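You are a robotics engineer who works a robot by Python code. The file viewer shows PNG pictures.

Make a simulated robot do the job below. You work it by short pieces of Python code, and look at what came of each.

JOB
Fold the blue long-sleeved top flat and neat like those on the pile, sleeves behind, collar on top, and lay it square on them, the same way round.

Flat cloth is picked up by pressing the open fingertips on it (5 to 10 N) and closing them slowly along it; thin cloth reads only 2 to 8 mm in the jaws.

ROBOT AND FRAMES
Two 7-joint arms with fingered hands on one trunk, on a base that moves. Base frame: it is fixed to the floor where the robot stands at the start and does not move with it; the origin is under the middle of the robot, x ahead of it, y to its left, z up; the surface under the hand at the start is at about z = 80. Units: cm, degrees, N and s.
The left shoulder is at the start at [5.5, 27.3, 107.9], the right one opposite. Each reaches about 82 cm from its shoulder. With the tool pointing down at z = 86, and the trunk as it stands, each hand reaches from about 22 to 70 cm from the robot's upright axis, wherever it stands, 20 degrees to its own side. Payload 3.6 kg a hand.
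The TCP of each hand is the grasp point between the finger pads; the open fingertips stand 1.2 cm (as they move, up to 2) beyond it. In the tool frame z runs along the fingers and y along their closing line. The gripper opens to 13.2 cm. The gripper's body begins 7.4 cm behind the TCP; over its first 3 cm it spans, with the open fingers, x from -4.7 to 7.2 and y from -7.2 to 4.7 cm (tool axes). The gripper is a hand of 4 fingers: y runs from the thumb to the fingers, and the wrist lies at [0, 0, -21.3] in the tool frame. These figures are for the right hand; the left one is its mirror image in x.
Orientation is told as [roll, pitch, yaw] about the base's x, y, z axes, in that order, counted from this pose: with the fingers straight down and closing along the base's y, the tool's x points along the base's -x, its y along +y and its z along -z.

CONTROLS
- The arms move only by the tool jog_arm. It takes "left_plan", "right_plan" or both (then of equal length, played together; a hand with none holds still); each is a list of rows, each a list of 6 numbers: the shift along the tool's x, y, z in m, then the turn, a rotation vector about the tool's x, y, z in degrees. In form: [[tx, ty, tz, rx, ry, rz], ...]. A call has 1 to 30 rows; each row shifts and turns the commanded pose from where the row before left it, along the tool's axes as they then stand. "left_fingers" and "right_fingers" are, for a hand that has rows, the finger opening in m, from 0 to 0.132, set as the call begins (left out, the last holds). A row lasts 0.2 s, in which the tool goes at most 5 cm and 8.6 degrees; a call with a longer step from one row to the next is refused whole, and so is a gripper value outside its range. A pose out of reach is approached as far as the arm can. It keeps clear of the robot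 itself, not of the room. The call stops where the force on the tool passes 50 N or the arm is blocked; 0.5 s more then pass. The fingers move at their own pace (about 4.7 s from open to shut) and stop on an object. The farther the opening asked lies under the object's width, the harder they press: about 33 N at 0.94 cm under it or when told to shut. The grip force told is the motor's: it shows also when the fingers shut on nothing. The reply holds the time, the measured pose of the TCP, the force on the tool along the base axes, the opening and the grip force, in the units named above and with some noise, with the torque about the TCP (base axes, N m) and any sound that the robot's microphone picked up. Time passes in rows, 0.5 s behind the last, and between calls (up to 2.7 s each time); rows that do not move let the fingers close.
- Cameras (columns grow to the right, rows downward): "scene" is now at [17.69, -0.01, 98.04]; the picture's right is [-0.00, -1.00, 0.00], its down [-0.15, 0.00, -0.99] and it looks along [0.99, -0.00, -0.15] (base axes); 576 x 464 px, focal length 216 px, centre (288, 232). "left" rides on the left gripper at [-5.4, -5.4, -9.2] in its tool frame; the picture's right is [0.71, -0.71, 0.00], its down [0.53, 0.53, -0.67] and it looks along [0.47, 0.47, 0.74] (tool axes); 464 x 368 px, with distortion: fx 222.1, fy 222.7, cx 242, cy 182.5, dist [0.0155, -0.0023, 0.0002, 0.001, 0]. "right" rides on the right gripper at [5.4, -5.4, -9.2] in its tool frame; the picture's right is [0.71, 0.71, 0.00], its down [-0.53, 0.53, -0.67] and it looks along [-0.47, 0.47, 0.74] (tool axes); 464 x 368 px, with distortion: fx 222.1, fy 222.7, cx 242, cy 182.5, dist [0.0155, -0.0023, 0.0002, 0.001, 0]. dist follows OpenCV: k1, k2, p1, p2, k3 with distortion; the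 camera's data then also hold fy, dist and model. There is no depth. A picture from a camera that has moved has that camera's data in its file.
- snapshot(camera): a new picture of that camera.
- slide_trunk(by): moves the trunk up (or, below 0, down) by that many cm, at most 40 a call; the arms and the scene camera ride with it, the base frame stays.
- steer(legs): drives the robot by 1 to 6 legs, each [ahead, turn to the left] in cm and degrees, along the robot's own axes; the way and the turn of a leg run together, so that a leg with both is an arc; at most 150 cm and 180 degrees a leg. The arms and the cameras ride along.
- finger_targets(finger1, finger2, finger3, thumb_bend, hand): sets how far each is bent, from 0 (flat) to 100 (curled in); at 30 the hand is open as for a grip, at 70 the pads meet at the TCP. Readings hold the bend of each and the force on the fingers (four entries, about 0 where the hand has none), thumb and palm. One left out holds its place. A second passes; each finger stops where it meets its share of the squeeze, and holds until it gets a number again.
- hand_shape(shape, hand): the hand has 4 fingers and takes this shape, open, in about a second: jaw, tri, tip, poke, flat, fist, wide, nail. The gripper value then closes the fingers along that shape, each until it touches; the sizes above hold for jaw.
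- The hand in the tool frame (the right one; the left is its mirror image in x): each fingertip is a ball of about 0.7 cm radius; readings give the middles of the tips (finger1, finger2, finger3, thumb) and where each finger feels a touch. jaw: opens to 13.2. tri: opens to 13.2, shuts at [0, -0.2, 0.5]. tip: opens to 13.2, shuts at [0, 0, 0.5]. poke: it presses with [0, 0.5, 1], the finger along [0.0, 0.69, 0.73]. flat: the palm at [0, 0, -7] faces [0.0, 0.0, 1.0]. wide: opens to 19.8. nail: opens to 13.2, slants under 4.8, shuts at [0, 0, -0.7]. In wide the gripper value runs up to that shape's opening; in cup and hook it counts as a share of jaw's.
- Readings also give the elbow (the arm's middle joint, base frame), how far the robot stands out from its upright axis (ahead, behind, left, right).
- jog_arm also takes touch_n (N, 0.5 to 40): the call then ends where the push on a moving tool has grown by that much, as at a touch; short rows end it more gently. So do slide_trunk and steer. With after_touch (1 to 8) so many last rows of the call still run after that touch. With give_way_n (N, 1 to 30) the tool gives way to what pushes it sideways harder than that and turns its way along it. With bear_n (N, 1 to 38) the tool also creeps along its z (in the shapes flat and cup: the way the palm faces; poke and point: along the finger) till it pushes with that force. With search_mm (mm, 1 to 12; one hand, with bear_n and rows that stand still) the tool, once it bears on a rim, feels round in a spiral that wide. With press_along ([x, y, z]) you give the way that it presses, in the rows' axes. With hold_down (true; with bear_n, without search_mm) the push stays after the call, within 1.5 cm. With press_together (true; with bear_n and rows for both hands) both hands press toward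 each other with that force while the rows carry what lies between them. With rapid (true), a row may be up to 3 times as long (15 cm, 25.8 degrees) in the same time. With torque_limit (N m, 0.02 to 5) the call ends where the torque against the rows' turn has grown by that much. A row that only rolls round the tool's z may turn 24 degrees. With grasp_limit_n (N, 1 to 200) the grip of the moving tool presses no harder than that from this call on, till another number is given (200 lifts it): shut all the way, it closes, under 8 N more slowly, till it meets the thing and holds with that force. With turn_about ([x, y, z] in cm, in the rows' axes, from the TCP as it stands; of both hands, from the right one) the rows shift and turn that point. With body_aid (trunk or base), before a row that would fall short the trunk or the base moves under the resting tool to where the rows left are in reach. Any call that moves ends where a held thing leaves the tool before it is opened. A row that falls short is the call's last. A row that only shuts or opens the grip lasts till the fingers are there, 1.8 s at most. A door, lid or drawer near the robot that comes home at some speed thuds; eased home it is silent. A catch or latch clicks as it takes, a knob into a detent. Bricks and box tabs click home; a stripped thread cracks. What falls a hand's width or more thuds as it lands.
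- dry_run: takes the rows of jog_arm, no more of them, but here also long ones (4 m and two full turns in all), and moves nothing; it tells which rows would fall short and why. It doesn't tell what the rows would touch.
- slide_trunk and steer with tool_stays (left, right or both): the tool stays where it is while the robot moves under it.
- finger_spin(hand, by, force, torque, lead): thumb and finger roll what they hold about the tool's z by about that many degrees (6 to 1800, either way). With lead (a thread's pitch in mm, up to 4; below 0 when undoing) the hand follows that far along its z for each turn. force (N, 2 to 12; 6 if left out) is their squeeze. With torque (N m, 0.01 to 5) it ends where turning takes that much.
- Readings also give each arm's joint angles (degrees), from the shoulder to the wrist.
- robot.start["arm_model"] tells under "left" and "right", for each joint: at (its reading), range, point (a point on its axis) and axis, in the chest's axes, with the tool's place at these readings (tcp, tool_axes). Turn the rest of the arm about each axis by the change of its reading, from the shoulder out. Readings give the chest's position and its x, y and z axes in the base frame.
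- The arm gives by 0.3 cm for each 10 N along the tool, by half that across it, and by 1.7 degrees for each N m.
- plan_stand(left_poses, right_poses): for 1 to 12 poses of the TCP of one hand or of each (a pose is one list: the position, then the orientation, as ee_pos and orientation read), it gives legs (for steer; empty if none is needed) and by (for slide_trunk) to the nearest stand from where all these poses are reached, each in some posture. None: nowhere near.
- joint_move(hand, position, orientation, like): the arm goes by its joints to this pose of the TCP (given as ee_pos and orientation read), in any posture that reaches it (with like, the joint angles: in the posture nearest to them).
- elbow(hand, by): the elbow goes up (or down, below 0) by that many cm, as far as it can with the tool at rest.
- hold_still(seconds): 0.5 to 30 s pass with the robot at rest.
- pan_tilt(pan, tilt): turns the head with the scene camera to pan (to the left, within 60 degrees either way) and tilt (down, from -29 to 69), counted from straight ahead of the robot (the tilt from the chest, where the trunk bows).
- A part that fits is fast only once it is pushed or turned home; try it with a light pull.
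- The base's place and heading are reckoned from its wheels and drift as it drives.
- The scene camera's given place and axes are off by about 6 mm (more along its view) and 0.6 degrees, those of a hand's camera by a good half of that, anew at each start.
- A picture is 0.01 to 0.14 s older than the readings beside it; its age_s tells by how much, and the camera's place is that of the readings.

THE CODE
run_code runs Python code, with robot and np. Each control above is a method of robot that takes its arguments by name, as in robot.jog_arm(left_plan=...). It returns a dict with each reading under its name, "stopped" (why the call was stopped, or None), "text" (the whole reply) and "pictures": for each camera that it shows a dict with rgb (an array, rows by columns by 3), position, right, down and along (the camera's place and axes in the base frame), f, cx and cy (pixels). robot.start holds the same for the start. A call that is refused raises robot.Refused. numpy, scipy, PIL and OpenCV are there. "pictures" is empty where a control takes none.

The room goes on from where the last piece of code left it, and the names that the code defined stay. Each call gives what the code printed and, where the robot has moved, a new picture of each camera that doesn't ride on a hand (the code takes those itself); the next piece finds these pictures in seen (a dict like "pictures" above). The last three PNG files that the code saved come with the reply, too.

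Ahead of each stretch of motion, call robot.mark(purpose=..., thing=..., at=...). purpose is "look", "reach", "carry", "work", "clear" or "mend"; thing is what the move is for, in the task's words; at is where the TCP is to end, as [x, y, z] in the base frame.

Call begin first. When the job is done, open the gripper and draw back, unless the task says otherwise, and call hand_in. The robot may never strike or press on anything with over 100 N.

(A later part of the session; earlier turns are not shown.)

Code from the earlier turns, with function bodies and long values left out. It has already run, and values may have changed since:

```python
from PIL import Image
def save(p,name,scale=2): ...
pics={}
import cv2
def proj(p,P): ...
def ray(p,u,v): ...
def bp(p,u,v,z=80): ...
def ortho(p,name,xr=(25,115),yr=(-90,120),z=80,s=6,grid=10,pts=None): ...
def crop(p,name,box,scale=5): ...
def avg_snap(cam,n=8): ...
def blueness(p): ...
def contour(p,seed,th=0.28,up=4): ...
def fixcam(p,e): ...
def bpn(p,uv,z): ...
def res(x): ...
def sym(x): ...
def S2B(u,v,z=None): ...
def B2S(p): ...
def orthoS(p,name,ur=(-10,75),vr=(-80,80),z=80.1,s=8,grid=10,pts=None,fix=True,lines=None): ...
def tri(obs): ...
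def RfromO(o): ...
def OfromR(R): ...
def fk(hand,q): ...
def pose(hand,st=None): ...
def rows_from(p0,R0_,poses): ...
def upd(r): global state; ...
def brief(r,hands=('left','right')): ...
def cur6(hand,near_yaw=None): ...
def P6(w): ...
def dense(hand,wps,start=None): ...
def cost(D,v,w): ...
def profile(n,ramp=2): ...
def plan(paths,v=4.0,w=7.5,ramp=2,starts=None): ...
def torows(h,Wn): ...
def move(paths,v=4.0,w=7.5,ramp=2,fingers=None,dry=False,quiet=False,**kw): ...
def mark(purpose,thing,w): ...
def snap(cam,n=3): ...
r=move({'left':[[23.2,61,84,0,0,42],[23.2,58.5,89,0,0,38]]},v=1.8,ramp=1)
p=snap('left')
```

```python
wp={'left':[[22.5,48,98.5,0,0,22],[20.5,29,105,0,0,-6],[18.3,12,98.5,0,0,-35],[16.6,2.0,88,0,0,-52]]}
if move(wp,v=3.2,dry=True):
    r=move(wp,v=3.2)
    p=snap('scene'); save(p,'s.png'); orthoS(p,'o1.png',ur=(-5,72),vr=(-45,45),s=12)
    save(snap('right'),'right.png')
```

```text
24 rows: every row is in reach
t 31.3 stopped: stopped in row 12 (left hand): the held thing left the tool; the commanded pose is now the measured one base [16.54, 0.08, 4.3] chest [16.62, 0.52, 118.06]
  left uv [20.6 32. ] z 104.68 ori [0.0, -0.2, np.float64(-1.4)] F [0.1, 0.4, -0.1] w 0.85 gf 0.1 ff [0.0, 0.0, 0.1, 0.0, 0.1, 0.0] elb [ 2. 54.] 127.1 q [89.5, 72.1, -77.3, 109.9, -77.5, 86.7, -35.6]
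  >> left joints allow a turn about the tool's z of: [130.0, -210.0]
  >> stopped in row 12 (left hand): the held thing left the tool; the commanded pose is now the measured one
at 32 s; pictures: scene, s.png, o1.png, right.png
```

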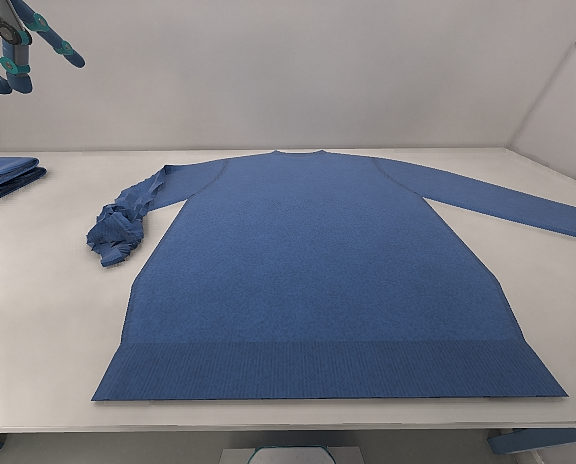

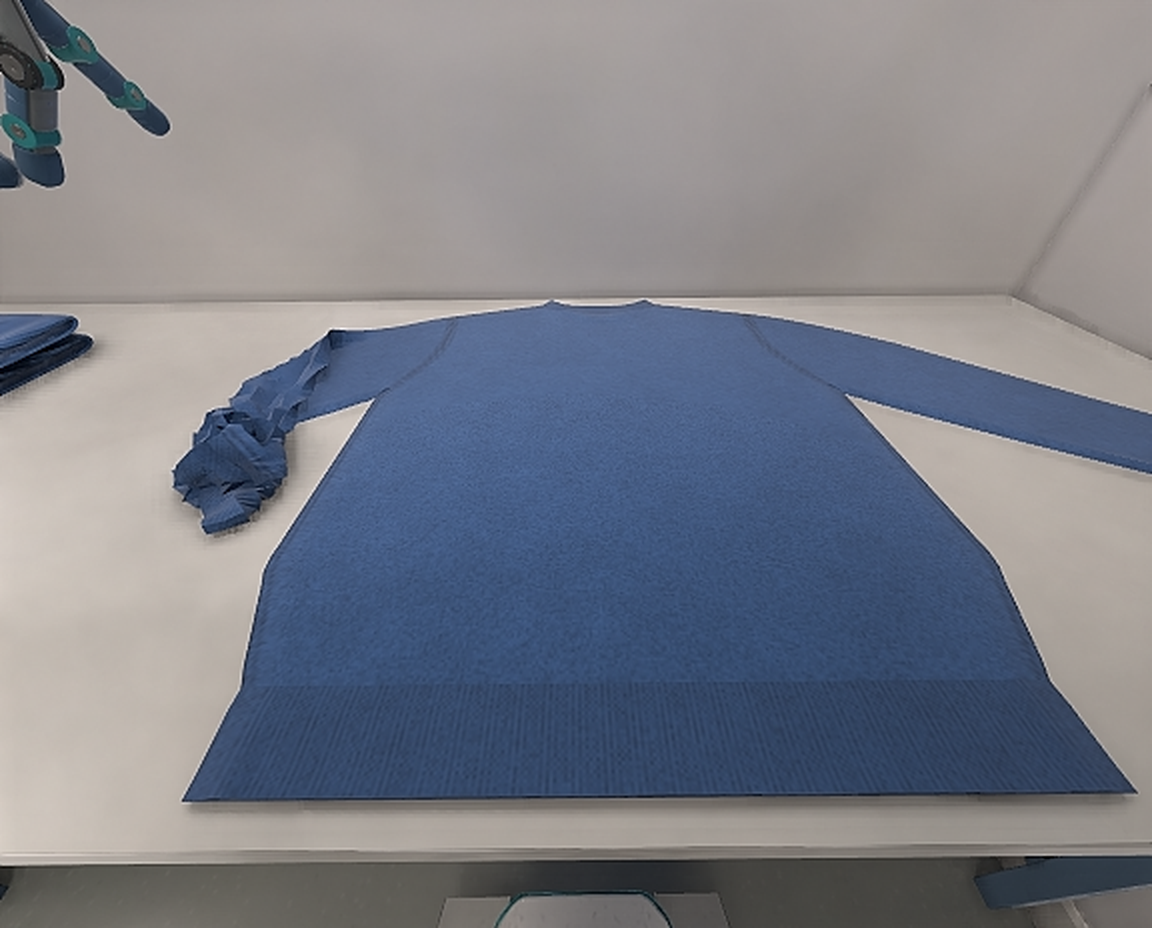

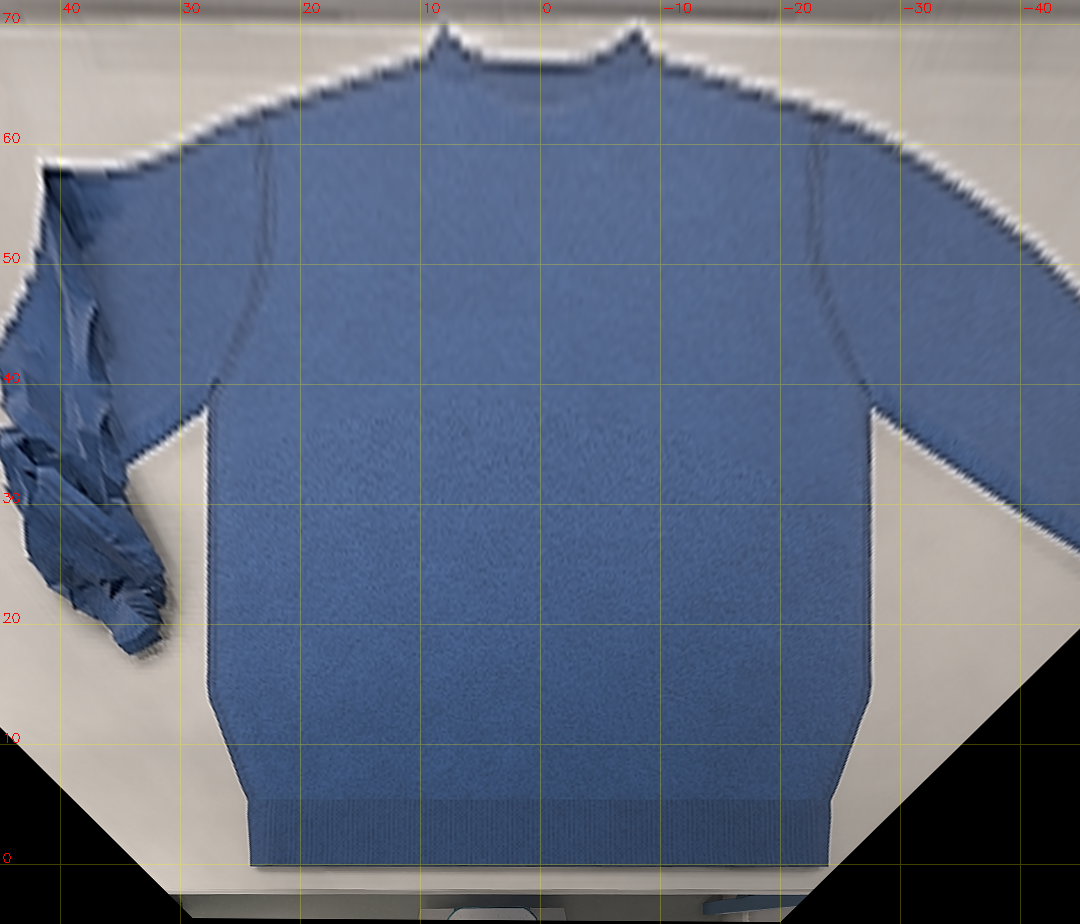

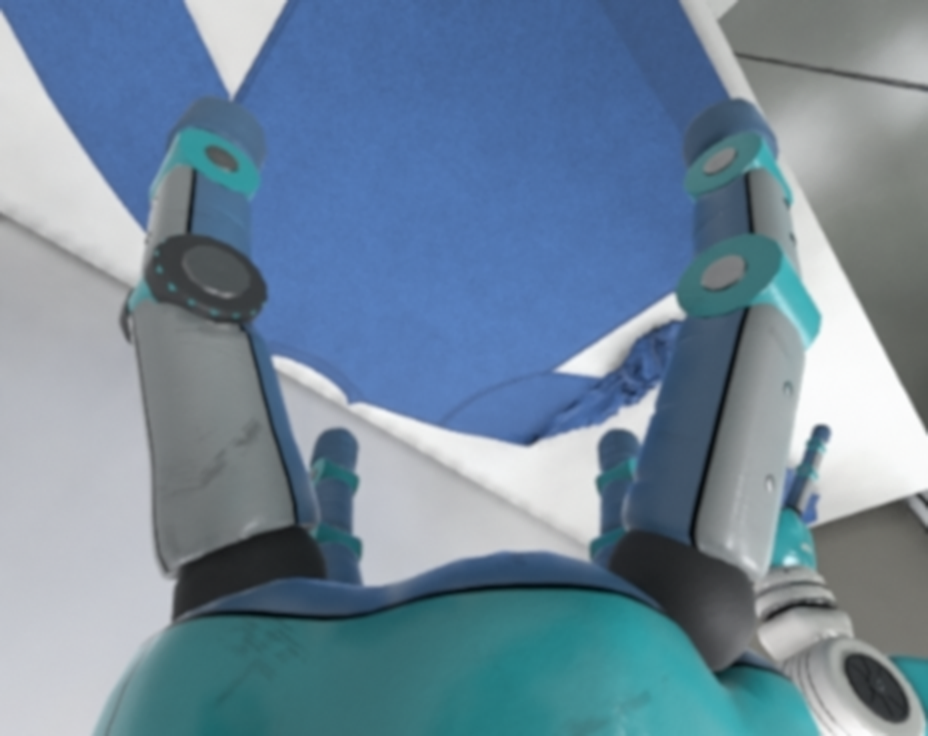

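```python
print(r['text'])
p=snap('left'); pics['L5']=p; save(p,'left.png')
orthoS(p,'o1.png',ur=(5,45),vr=(20,60),s=20,grid=5,z=81)
crop(snap('scene'),'c1.png',(70,150,200,280),8)
```

```text
t: 31.3
left_ee_pos: [57.37, 31.65, 104.68]
left_orientation: [0.0, -0.2, 2.4]
left_contact_force: [0.1, 0.4, -0.1]
left_torque: [-0.05, 0.02, 0.0]
left_gripper_width: 0.85
left_gripper_force: 0.1
left_shape: tip
left_bend: [6.0, 62.0, 6.0, 80.0]
left_finger forces: [0.0, 0.0, 0.1, 0.0, 0.1, 0.0]
left_fingertips: [[-9.44, -0.04, -0.82], [0.09, 1.99, 0.45], [9.48, 0.02, -0.79], [-0.02, -0.2, 0.53]]
left_joint angles: [89.5, 72.1, -77.3, 109.9, -77.5, 86.7, -35.6]
left_elbow: [37.19, 52.51, 127.1]
right_ee_pos: [56.3, -11.86, 125.52]
right_orientation: [0.0, -0.3, 3.7]
right_contact_force: [-0.3, 0.4, 0.3]
right_torque: [-0.06, -0.04, -0.01]
right_gripper_width: 13.2
right_gripper_force: 0.1
right_shape: jaw
right_bend: [30.0, 30.0, 30.0, 30.0]
right_finger forces: [0.0, 0.0, 0.1, 0.0, 0.0, 0.0]
right_fingertips: [[7.15, 0.09, 0.48], [0.0, 7.2, 0.55], [-7.17, -0.03, 0.55], [-0.02, -7.39, 0.47]]
right_joint angles: [121.0, 56.7, -76.9, 94.5, -54.3, 102.3, 158.5]
right_elbow: [45.29, -37.6, 139.11]
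left joints allow a turn about the tool's z of: [130.0, -210.0]
trunk travel left (down, up): [-45.8, 21.8]
robot x, y, heading: [16.54, 0.08, 4.3]
stands out: [54.0, 26.0, 57.0, 46.0]
chest position: [16.62, 0.52, 118.06]
chest axes: [[0.9972, 0.0725, -0.0196], [-0.0725, 0.9974, -0.0004], [0.0195, 0.0018, 0.9998]]
head pan, tilt: [-0.1, 40.0]
stopped in row 12 (left hand): the held thing left the tool; the commanded pose is now the measured one
at 32 s; pictures: left.png, o1.png, c1.png
```

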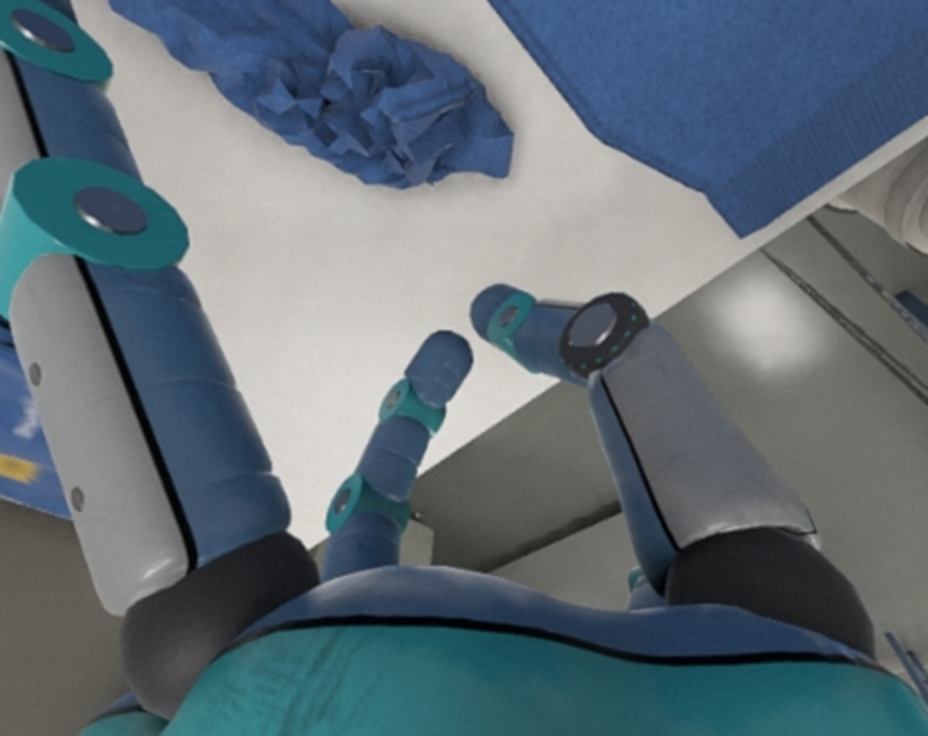

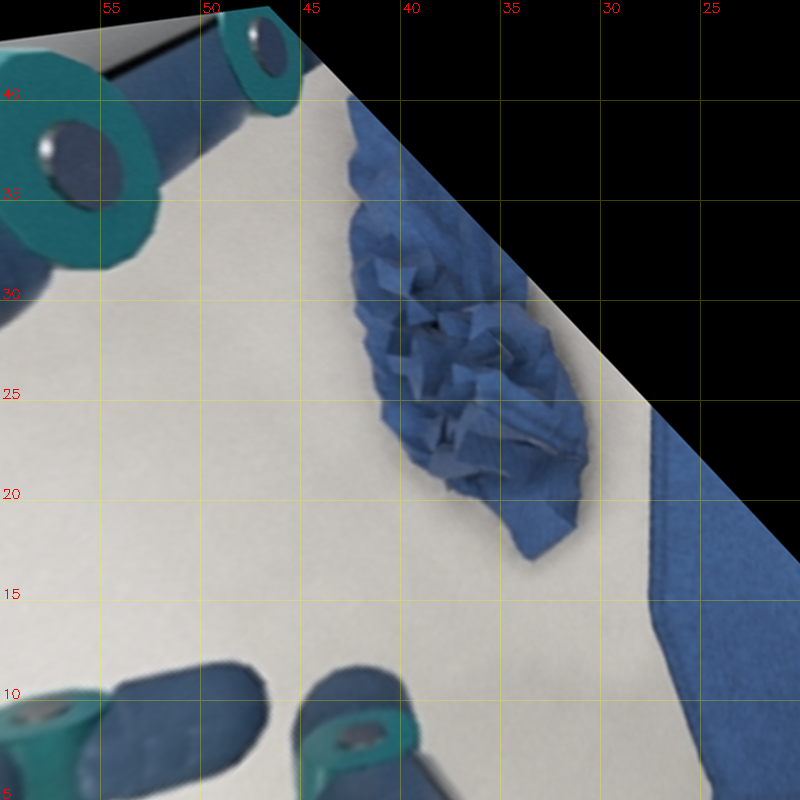

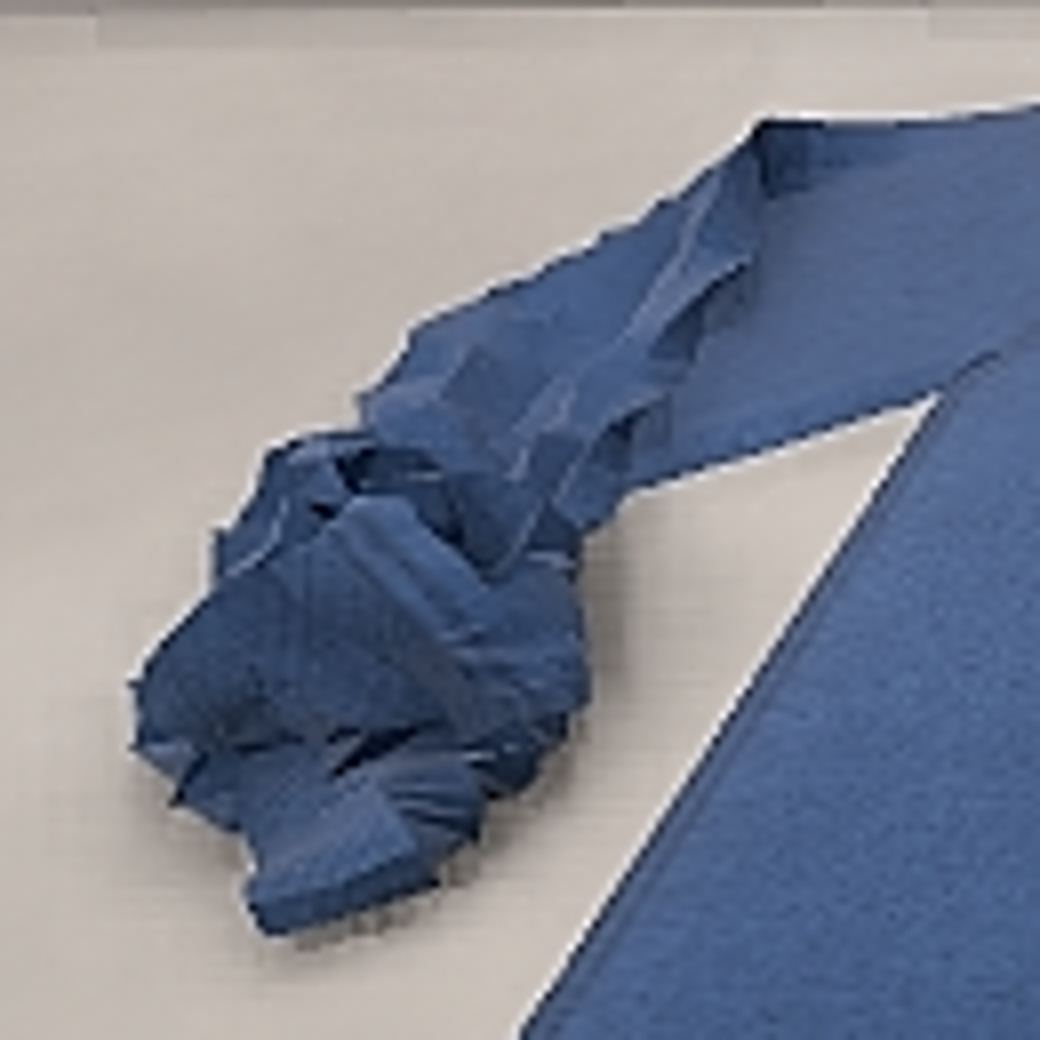

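```python
def enh(p,name,box,scale=8,gain=1.0):
    a=p['rgb'][box[1]:box[3],box[0]:box[2]].astype(np.float32)
    a=cv2.resize(a,None,fx=scale,fy=scale,interpolation=cv2.INTER_CUBIC)
    g=a.mean(-1); bl=(a[...,2]-a[...,0])>15
    lo,hi=np.percentile(g[bl],[1,99]) if bl.any() else (0,255)
    o=np.clip((g-lo)/(hi-lo),0,1)*255
    Image.fromarray(o.astype(np.uint8)).save(name)
p=snap('left',16); enh(p,'c1.png',(100,0,270,105),7); pics['L5']=p
ps=snap('scene',16); enh(ps,'c2.png',(80,185,160,275),11); pics['D']=ps
```

```text
at 32 s; pictures: c1.png, c2.png
```

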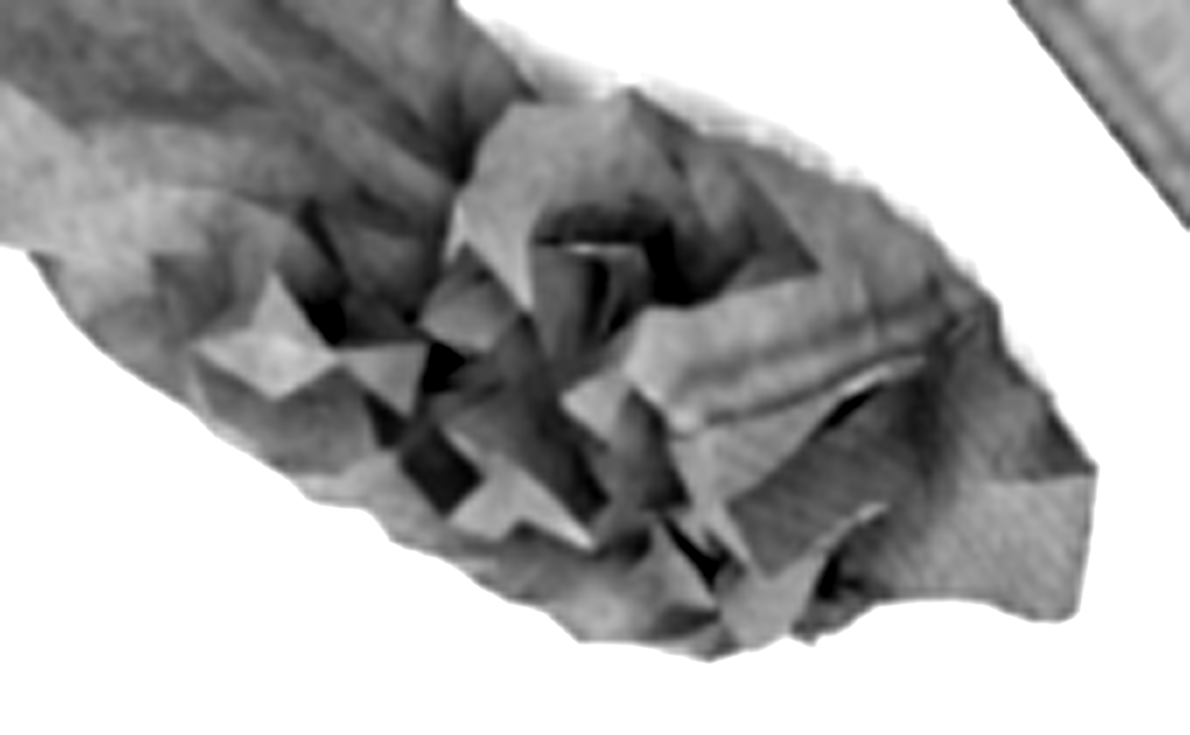

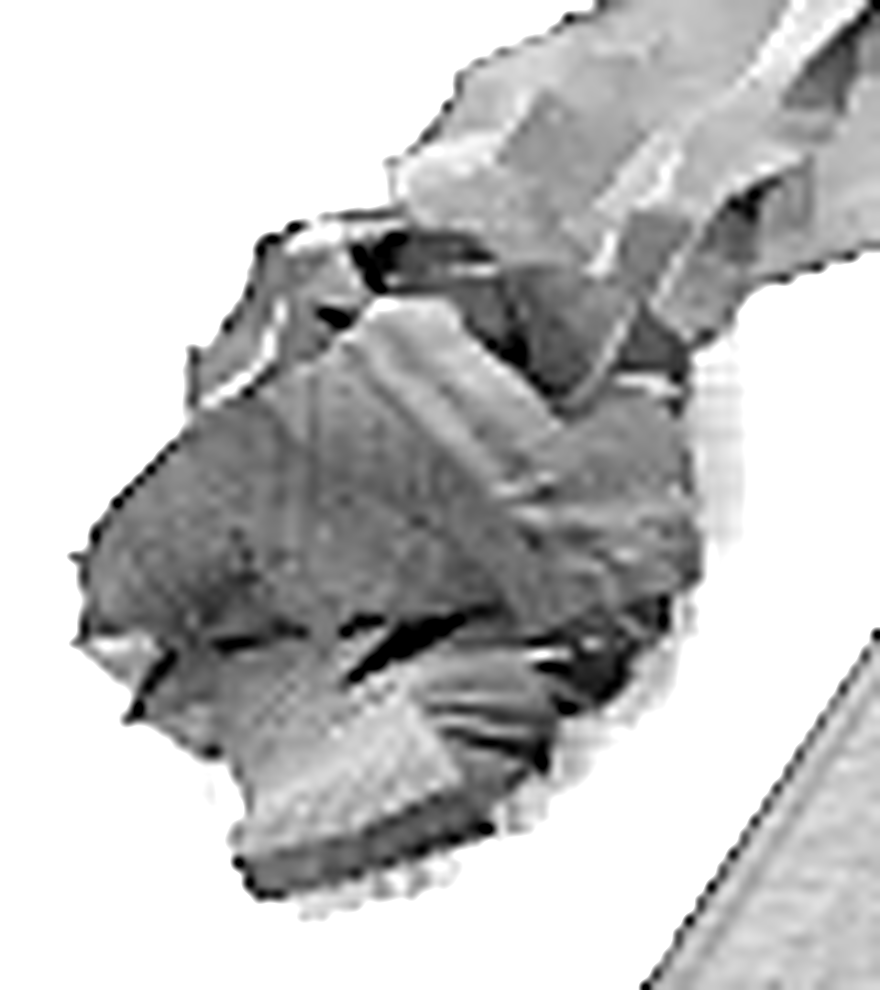

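```python
mark('mend','left sleeve cuff that slipped',[19.7,33.6,81])
r=upd(robot.hand_shape(shape='jaw',hand='left'))
r=move({'left':[[19.9,33.2,95,0,0,-1],[19.7,33.6,86,0,0,0]]},v=1.5,fingers={'left':5.5}); print(r['left_fingertips'],r['left_bend'])
p=snap('left'); save(p,'left.png'); orthoS(p,'o1.png',ur=(5,35),vr=(20,50),s=25,grid=5,z=81,pts=[(19.7+a,33.6+b) for a,b in [(3.4,0),(-3.4,0),(0,3.4),(0,-3.4)]])
```

```text
t 36.0 stopped: None base [16.54, 0.08, 4.3] chest [16.65, 0.48, 118.05]
  left uv [19.7 33.5] z 86.01 ori [-0.1, 0.2, np.float64(-0.1)] F [-0.1, 0.2, 0.1] w 5.5 gf 0.1 ff [0.1, 0.0, 0.0, 0.1, 0.1, 0.1] elb [ 3. 54.] 118.59 q [71.2, 66.2, -86.8, 108.2, -96.9, 68.1, -32.6]
  >> left joints allow a turn about the tool's z of: [140.0, -200.0]
[[-3.45, -0.05, 0.5], [-0.01, 3.37, 0.46], [3.42, 0.04, 0.5], [0.0, -3.39, 0.51]] [53.0, 53.0, 53.0, 53.0]
at 36 s; pictures: scene, left.png, o1.png
```

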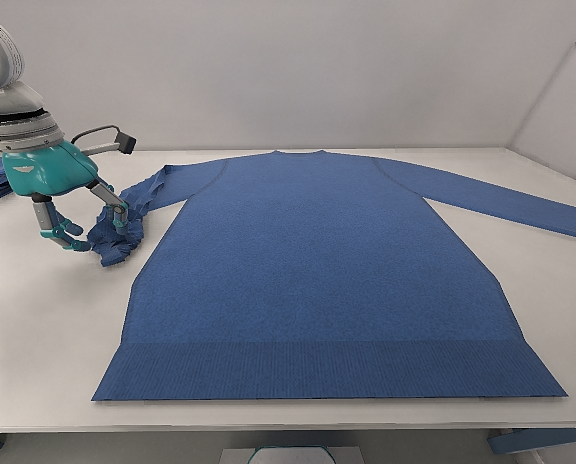

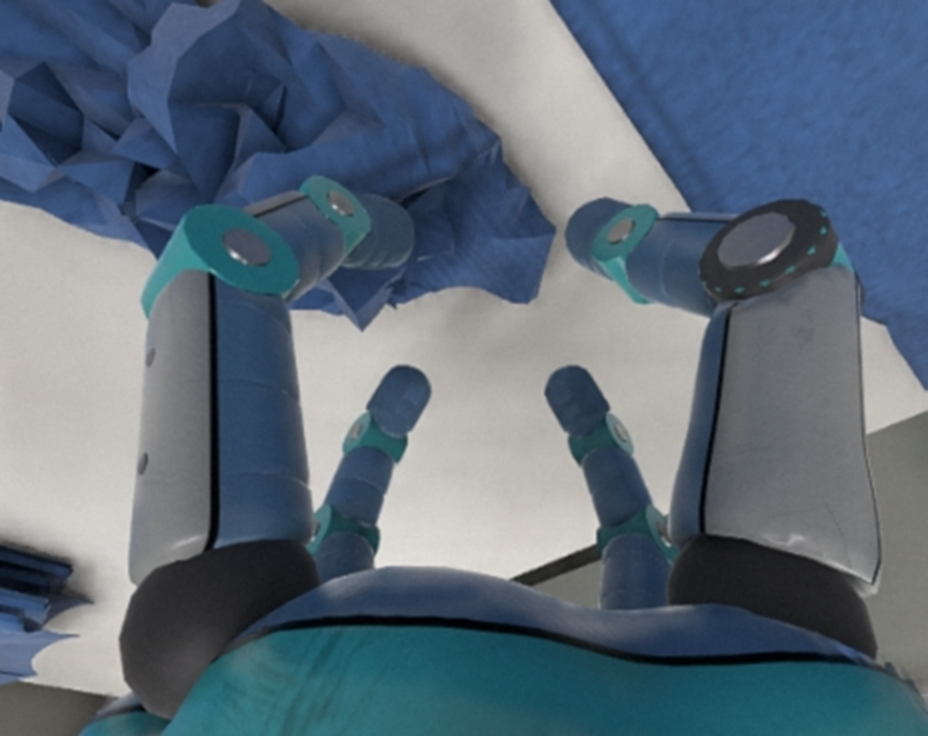

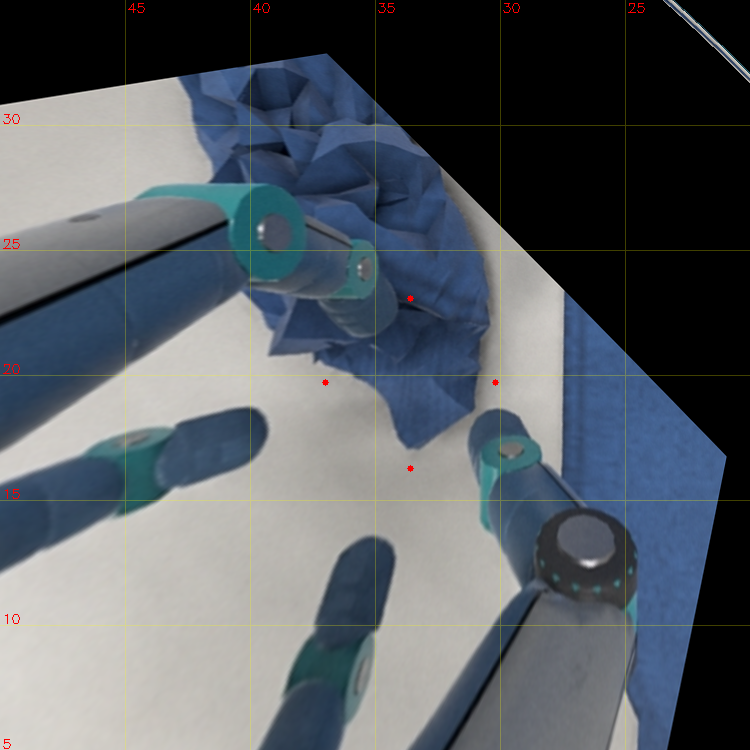

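```python
r=move({'left':[[19.8,33.6,82.6,0,0,0]]},v=2,ramp=1,quiet=True)
r=upd(robot.jog_arm(left_plan=[[0,0,0.003,0,0,0]]*8,touch_n=4)); brief(r,('left',))
r=upd(robot.jog_arm(left_plan=[[0,0,0,0,0,0]]*12,left_fingers=0.0,bear_n=5,grasp_limit_n=12)); brief(r,('left',)); print(r['left_fingertips'],r['left_bend'])
p=snap('left'); save(p,'left.png')
```

```text
t 39.0 stopped: stopped in row 7 (left hand): the force on the tool changed by as much as was asked; the commanded pose now lies on the row's line, as far along as the tool got base [16.54, 0.08, 4.3] chest [16.62, 0.49, 118.07]
  left uv [19.9 33.6] z 81.27 ori [0.0, -0.4, np.float64(-0.1)] F [0.1, 0.2, 1.5] w 5.5 gf 0.1 ff [0.1, 0.0, 0.0, 0.0, 0.0, 0.0] elb [ 3. 54.] 115.81 q [66.6, 62.4, -88.4, 103.8, -101.8, 63.9, -32.5]
  >> left joints allow a turn about the tool's z of: [140.0, -210.0]
  >> stopped in row 7 (left hand): the force on the tool changed by as much as was asked; the commanded pose now lies on the row's line, as far along as the tool got
t 43.8 stopped: None base [16.54, 0.08, 4.3] chest [16.64, 0.5, 118.07]
  left uv [19.9 33.7] z 81.26 ori [-0.1, -0.2, np.float64(-0.1)] F [-0.3, 0.8, 4.3] w 0.47 gf 12.3 ff [0.0, 0.0, 1.4, 0.0, 0.1, 0.0] elb [ 3. 54.] 115.81 q [66.6, 62.4, -88.3, 103.7, -101.6, 64.0, -32.7]
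  >> left joints allow a turn about the tool's z of: [140.0, -210.0]
[[-1.58, -0.02, 0.23], [-0.02, 0.7, 0.63], [1.04, -0.04, 0.74], [0.03, -0.84, 0.58]] [66.0, 69.0, 67.0, 70.0]
at 44 s; pictures: scene, left.png
```

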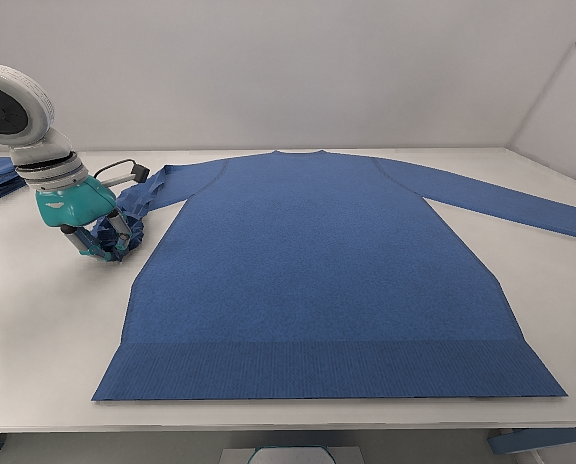

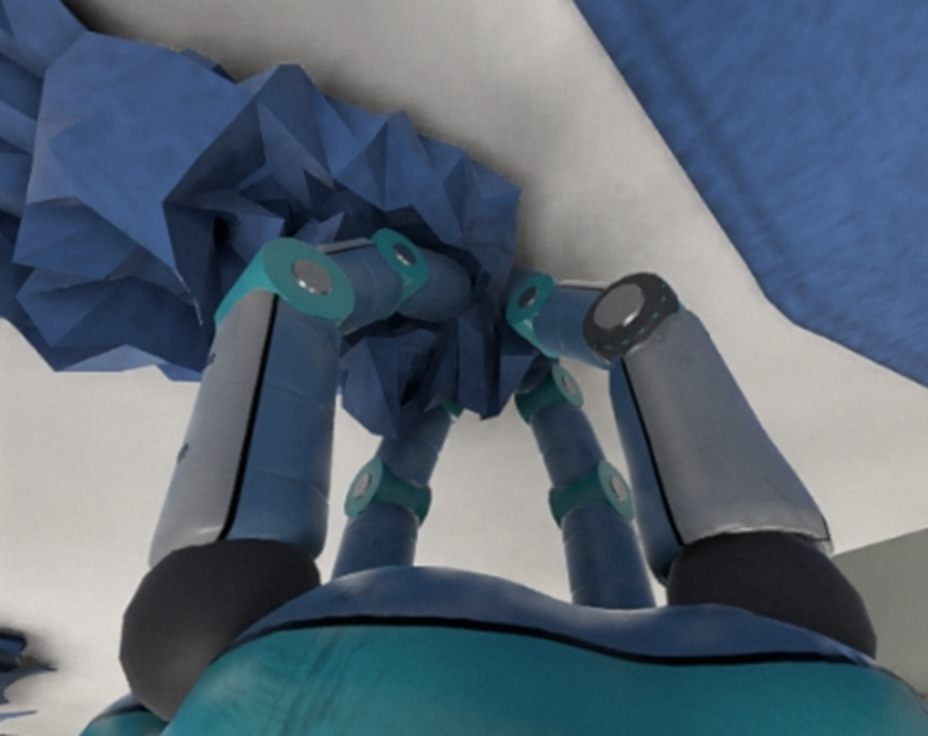

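```python
mark('mend','draw the left sleeve straight and fold it onto the back',[13.5,-3,84])
r=move({'left':[[19.8,33.4,86,0,0,0],[19,31,96,0,0,0],[18,26,105,0,0,0]]},v=2.2); print(r['left_fingertips'],r['left_bend'])
save(snap('left'),'left.png'); save(snap('scene'),'s.png')
```

```text
t 47.0 stopped: None base [16.54, 0.08, 4.3] chest [16.65, 0.5, 117.97]
  left uv [18.1 25.9] z 104.8 ori [0.5, 0.1, np.float64(0.5)] F [0.2, 0.2, -0.5] w 0.45 gf 12.4 ff [0.0, 0.0, 0.0, 0.0, 0.0, 0.0] elb [ 5. 51.] 127.0 q [91.1, 65.0, -75.3, 114.8, -77.4, 87.8, -21.2]
  >> left joints allow a turn about the tool's z of: [150.0, -200.0]
[[-1.58, -0.02, 0.23], [-0.02, 0.7, 0.63], [1.04, -0.04, 0.74], [0.03, -0.84, 0.58]] [66.0, 69.0, 67.0, 70.0]
at 47 s; pictures: scene, left.png, s.png
```

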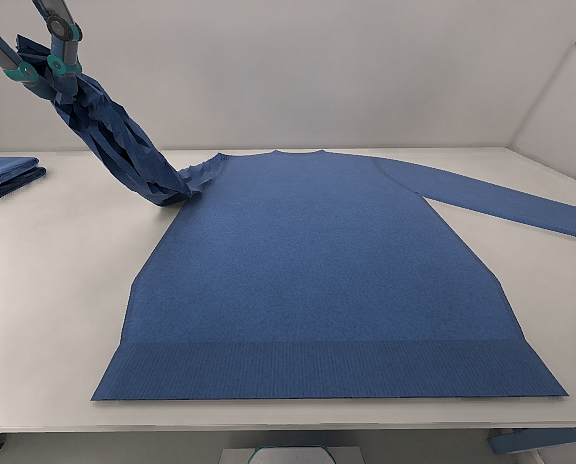

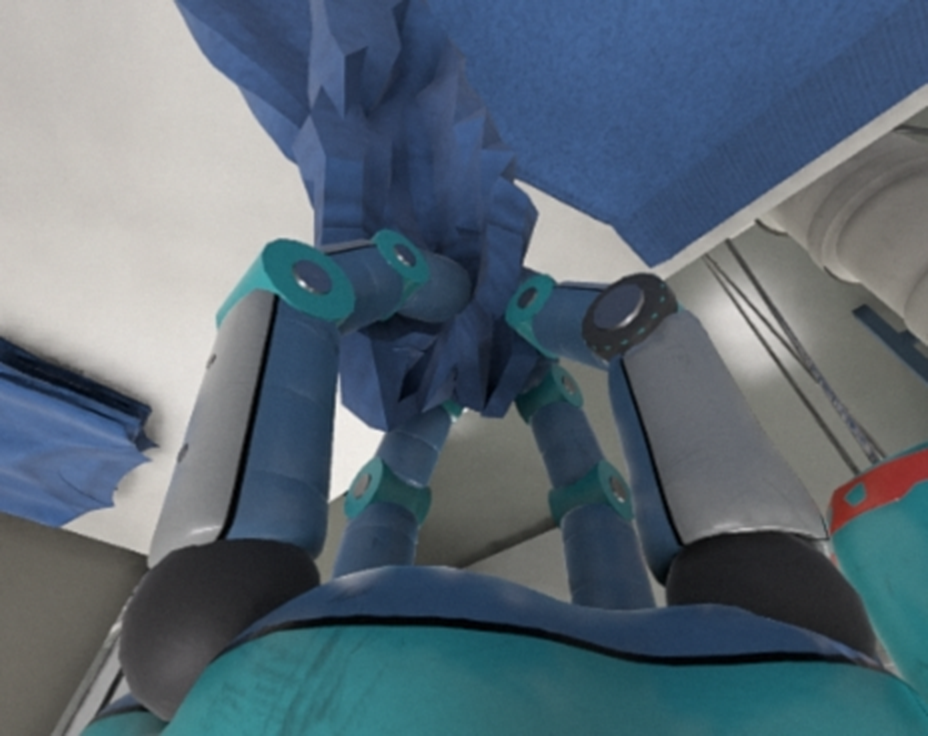

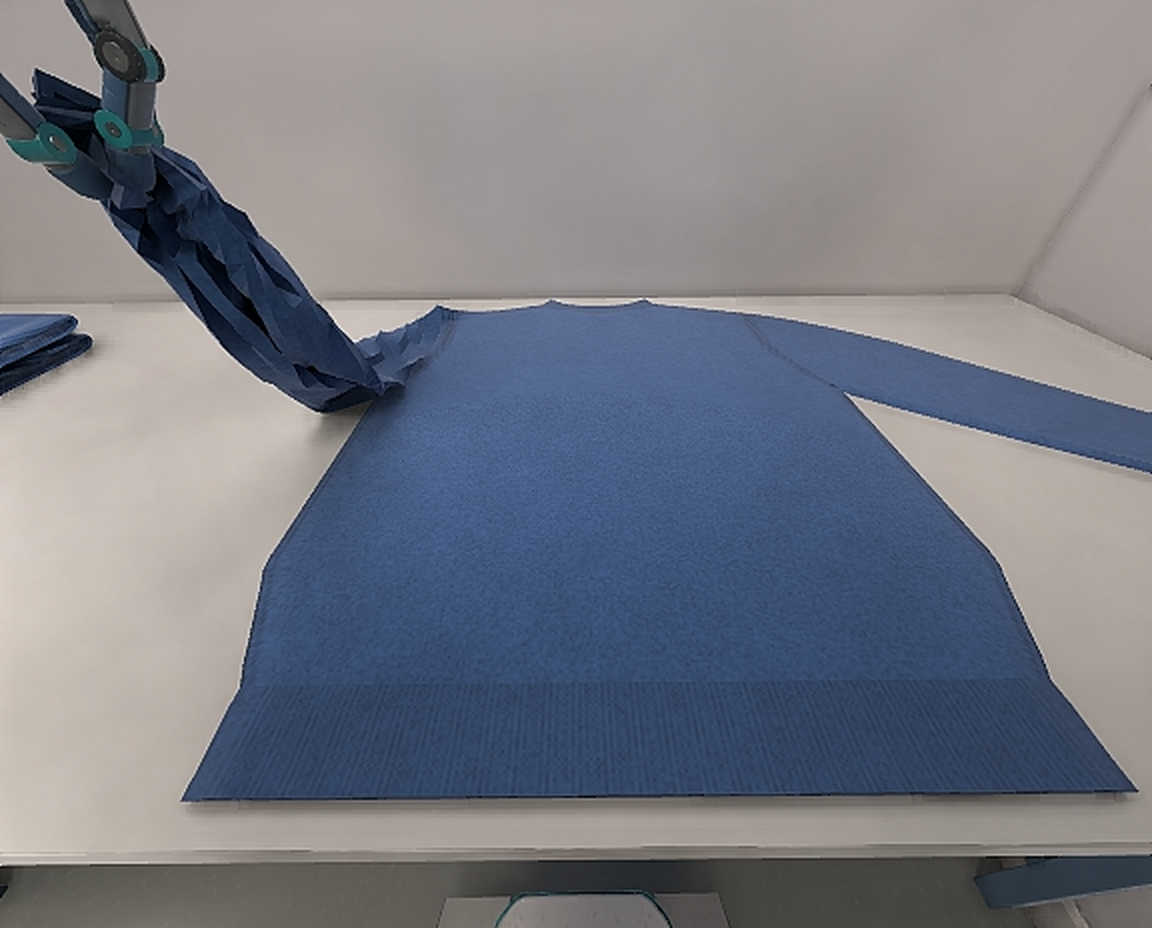

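```python
r=move({'left':[[17.5,14,99,0,0,-18],[17,4.5,89,0,0,-40]]},v=2.4)
p=snap('scene'); save(p,'s.png'); orthoS(p,'o1.png',ur=(-5,72),vr=(-45,45),s=12,z=80.6); save(snap('left'),'left.png')
```

```text
t 50.4 stopped: None base [16.54, 0.08, 4.3] chest [16.63, 0.48, 118.15]
  left uv [16.9  4.4] z 89.08 ori [0.2, -0.5, np.float64(-40.1)] F [0.4, 0.3, -0.2] w 0.45 gf 12.0 ff [0.1, 0.1, 0.0, 0.1, 0.0, 0.0] elb [13. 32.] 117.19 q [85.4, 22.7, -85.6, 94.1, -95.4, 76.8, -41.9]
  >> left joints allow a turn about the tool's z of: [130.0, -230.0]
at 51 s; pictures: scene, s.png, o1.png, left.png
```

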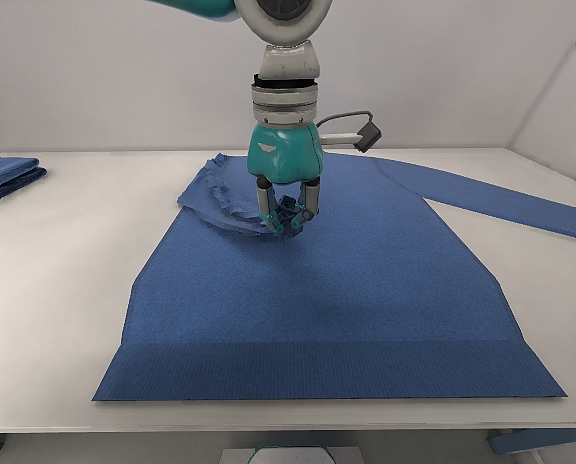

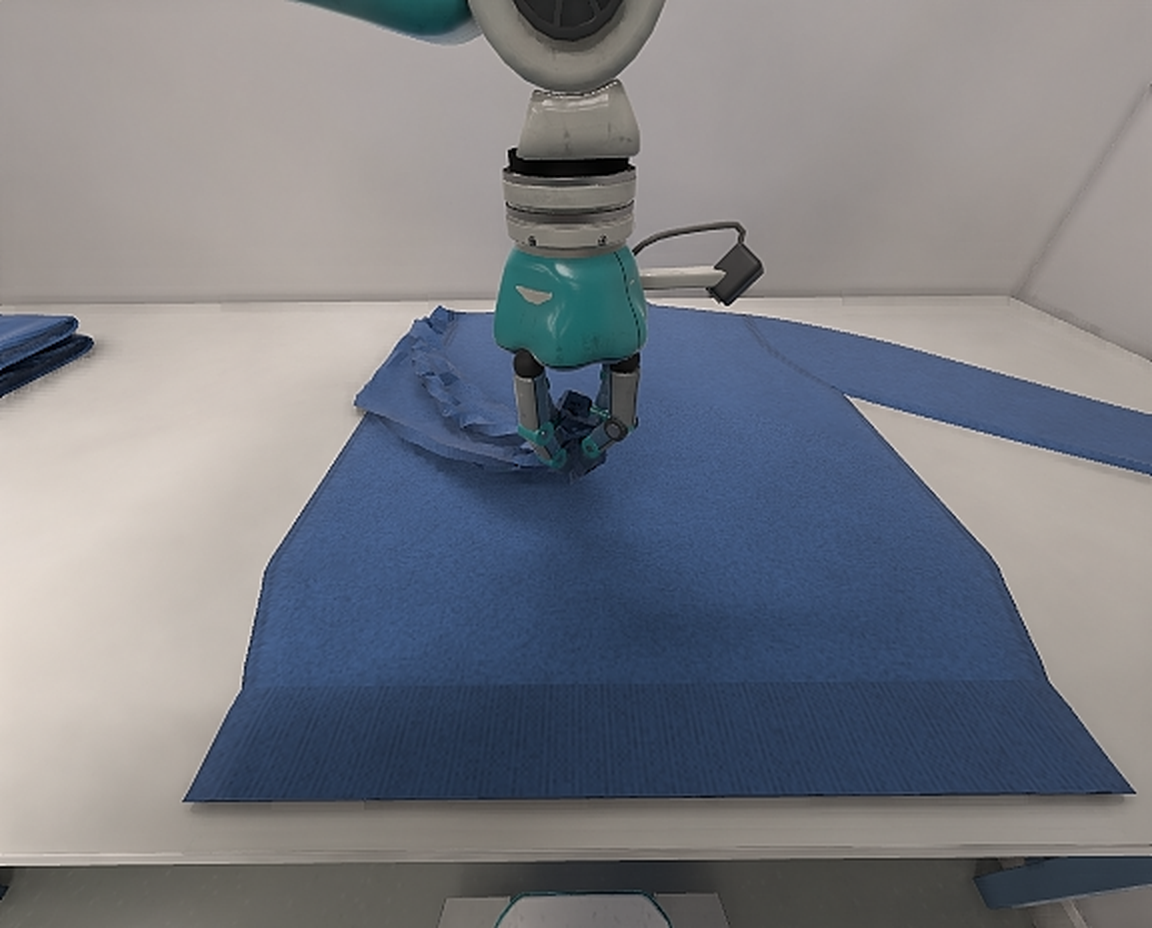

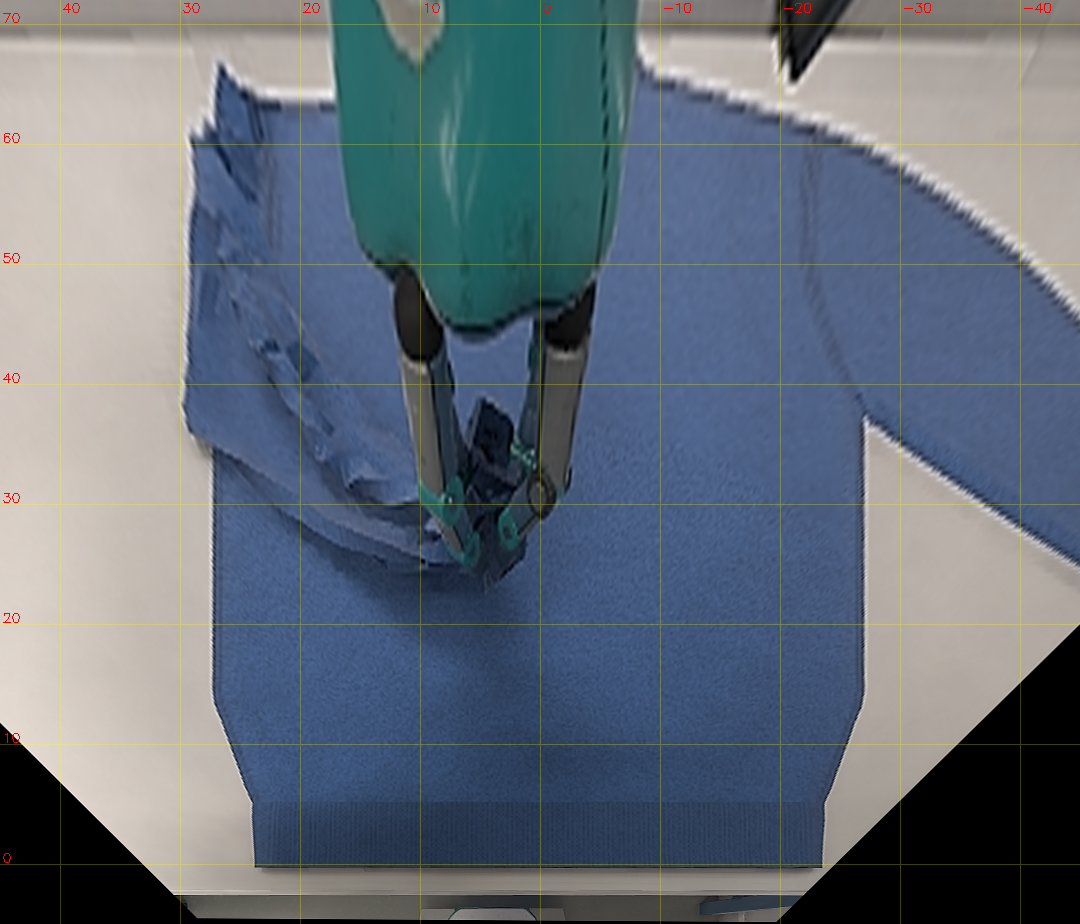

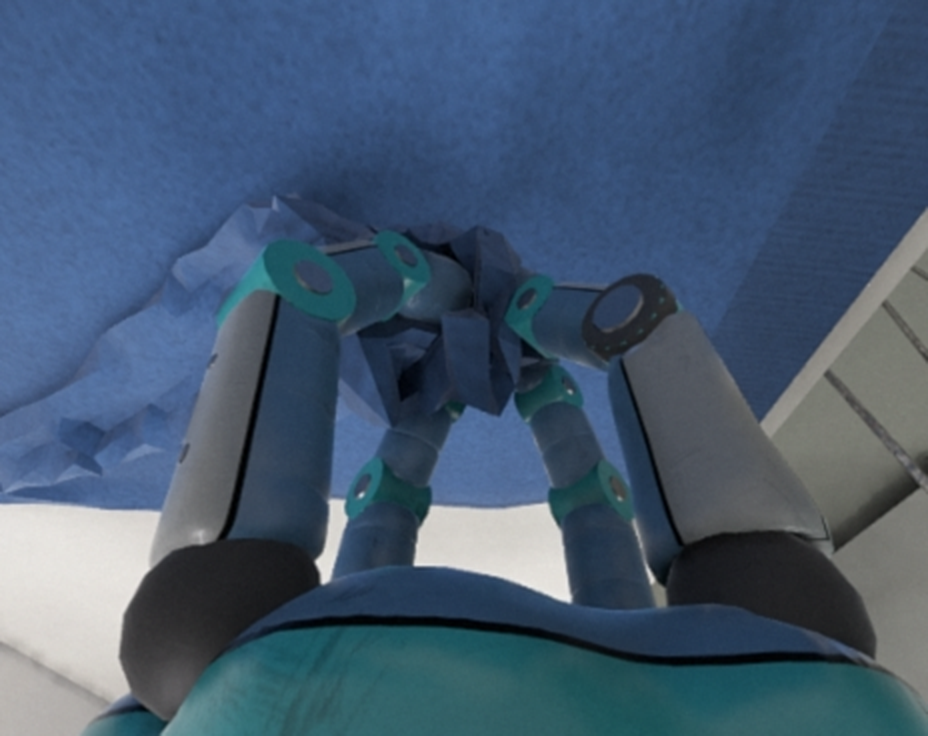

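```python
r=move({'left':[[17,0,86,0,0,-47],[16.8,-3.2,83.6,0,0,-52]]},v=1.6)
p=snap('scene'); save(p,'s.png'); orthoS(p,'o1.png',ur=(-5,72),vr=(-45,45),s=12,z=80.6); save(snap('right'),'right.png')
```

```text
t 52.7 stopped: None base [16.54, 0.08, 4.3] chest [16.64, 0.48, 118.15]
  left uv [16.8 -3.2] z 83.67 ori [-0.6, 0.0, np.float64(-52.0)] F [0.3, 0.4, -0.1] w 0.45 gf 11.9 ff [0.1, 0.0, 0.1, 0.0, 0.1, 0.0] elb [11. 24.] 113.41 q [83.2, 6.0, -88.1, 73.9, -96.4, 73.7, -57.4]
  >> left joints allow a turn about the tool's z of: [110.0, -230.0]
at 53 s; pictures: scene, s.png, o1.png, right.png
```

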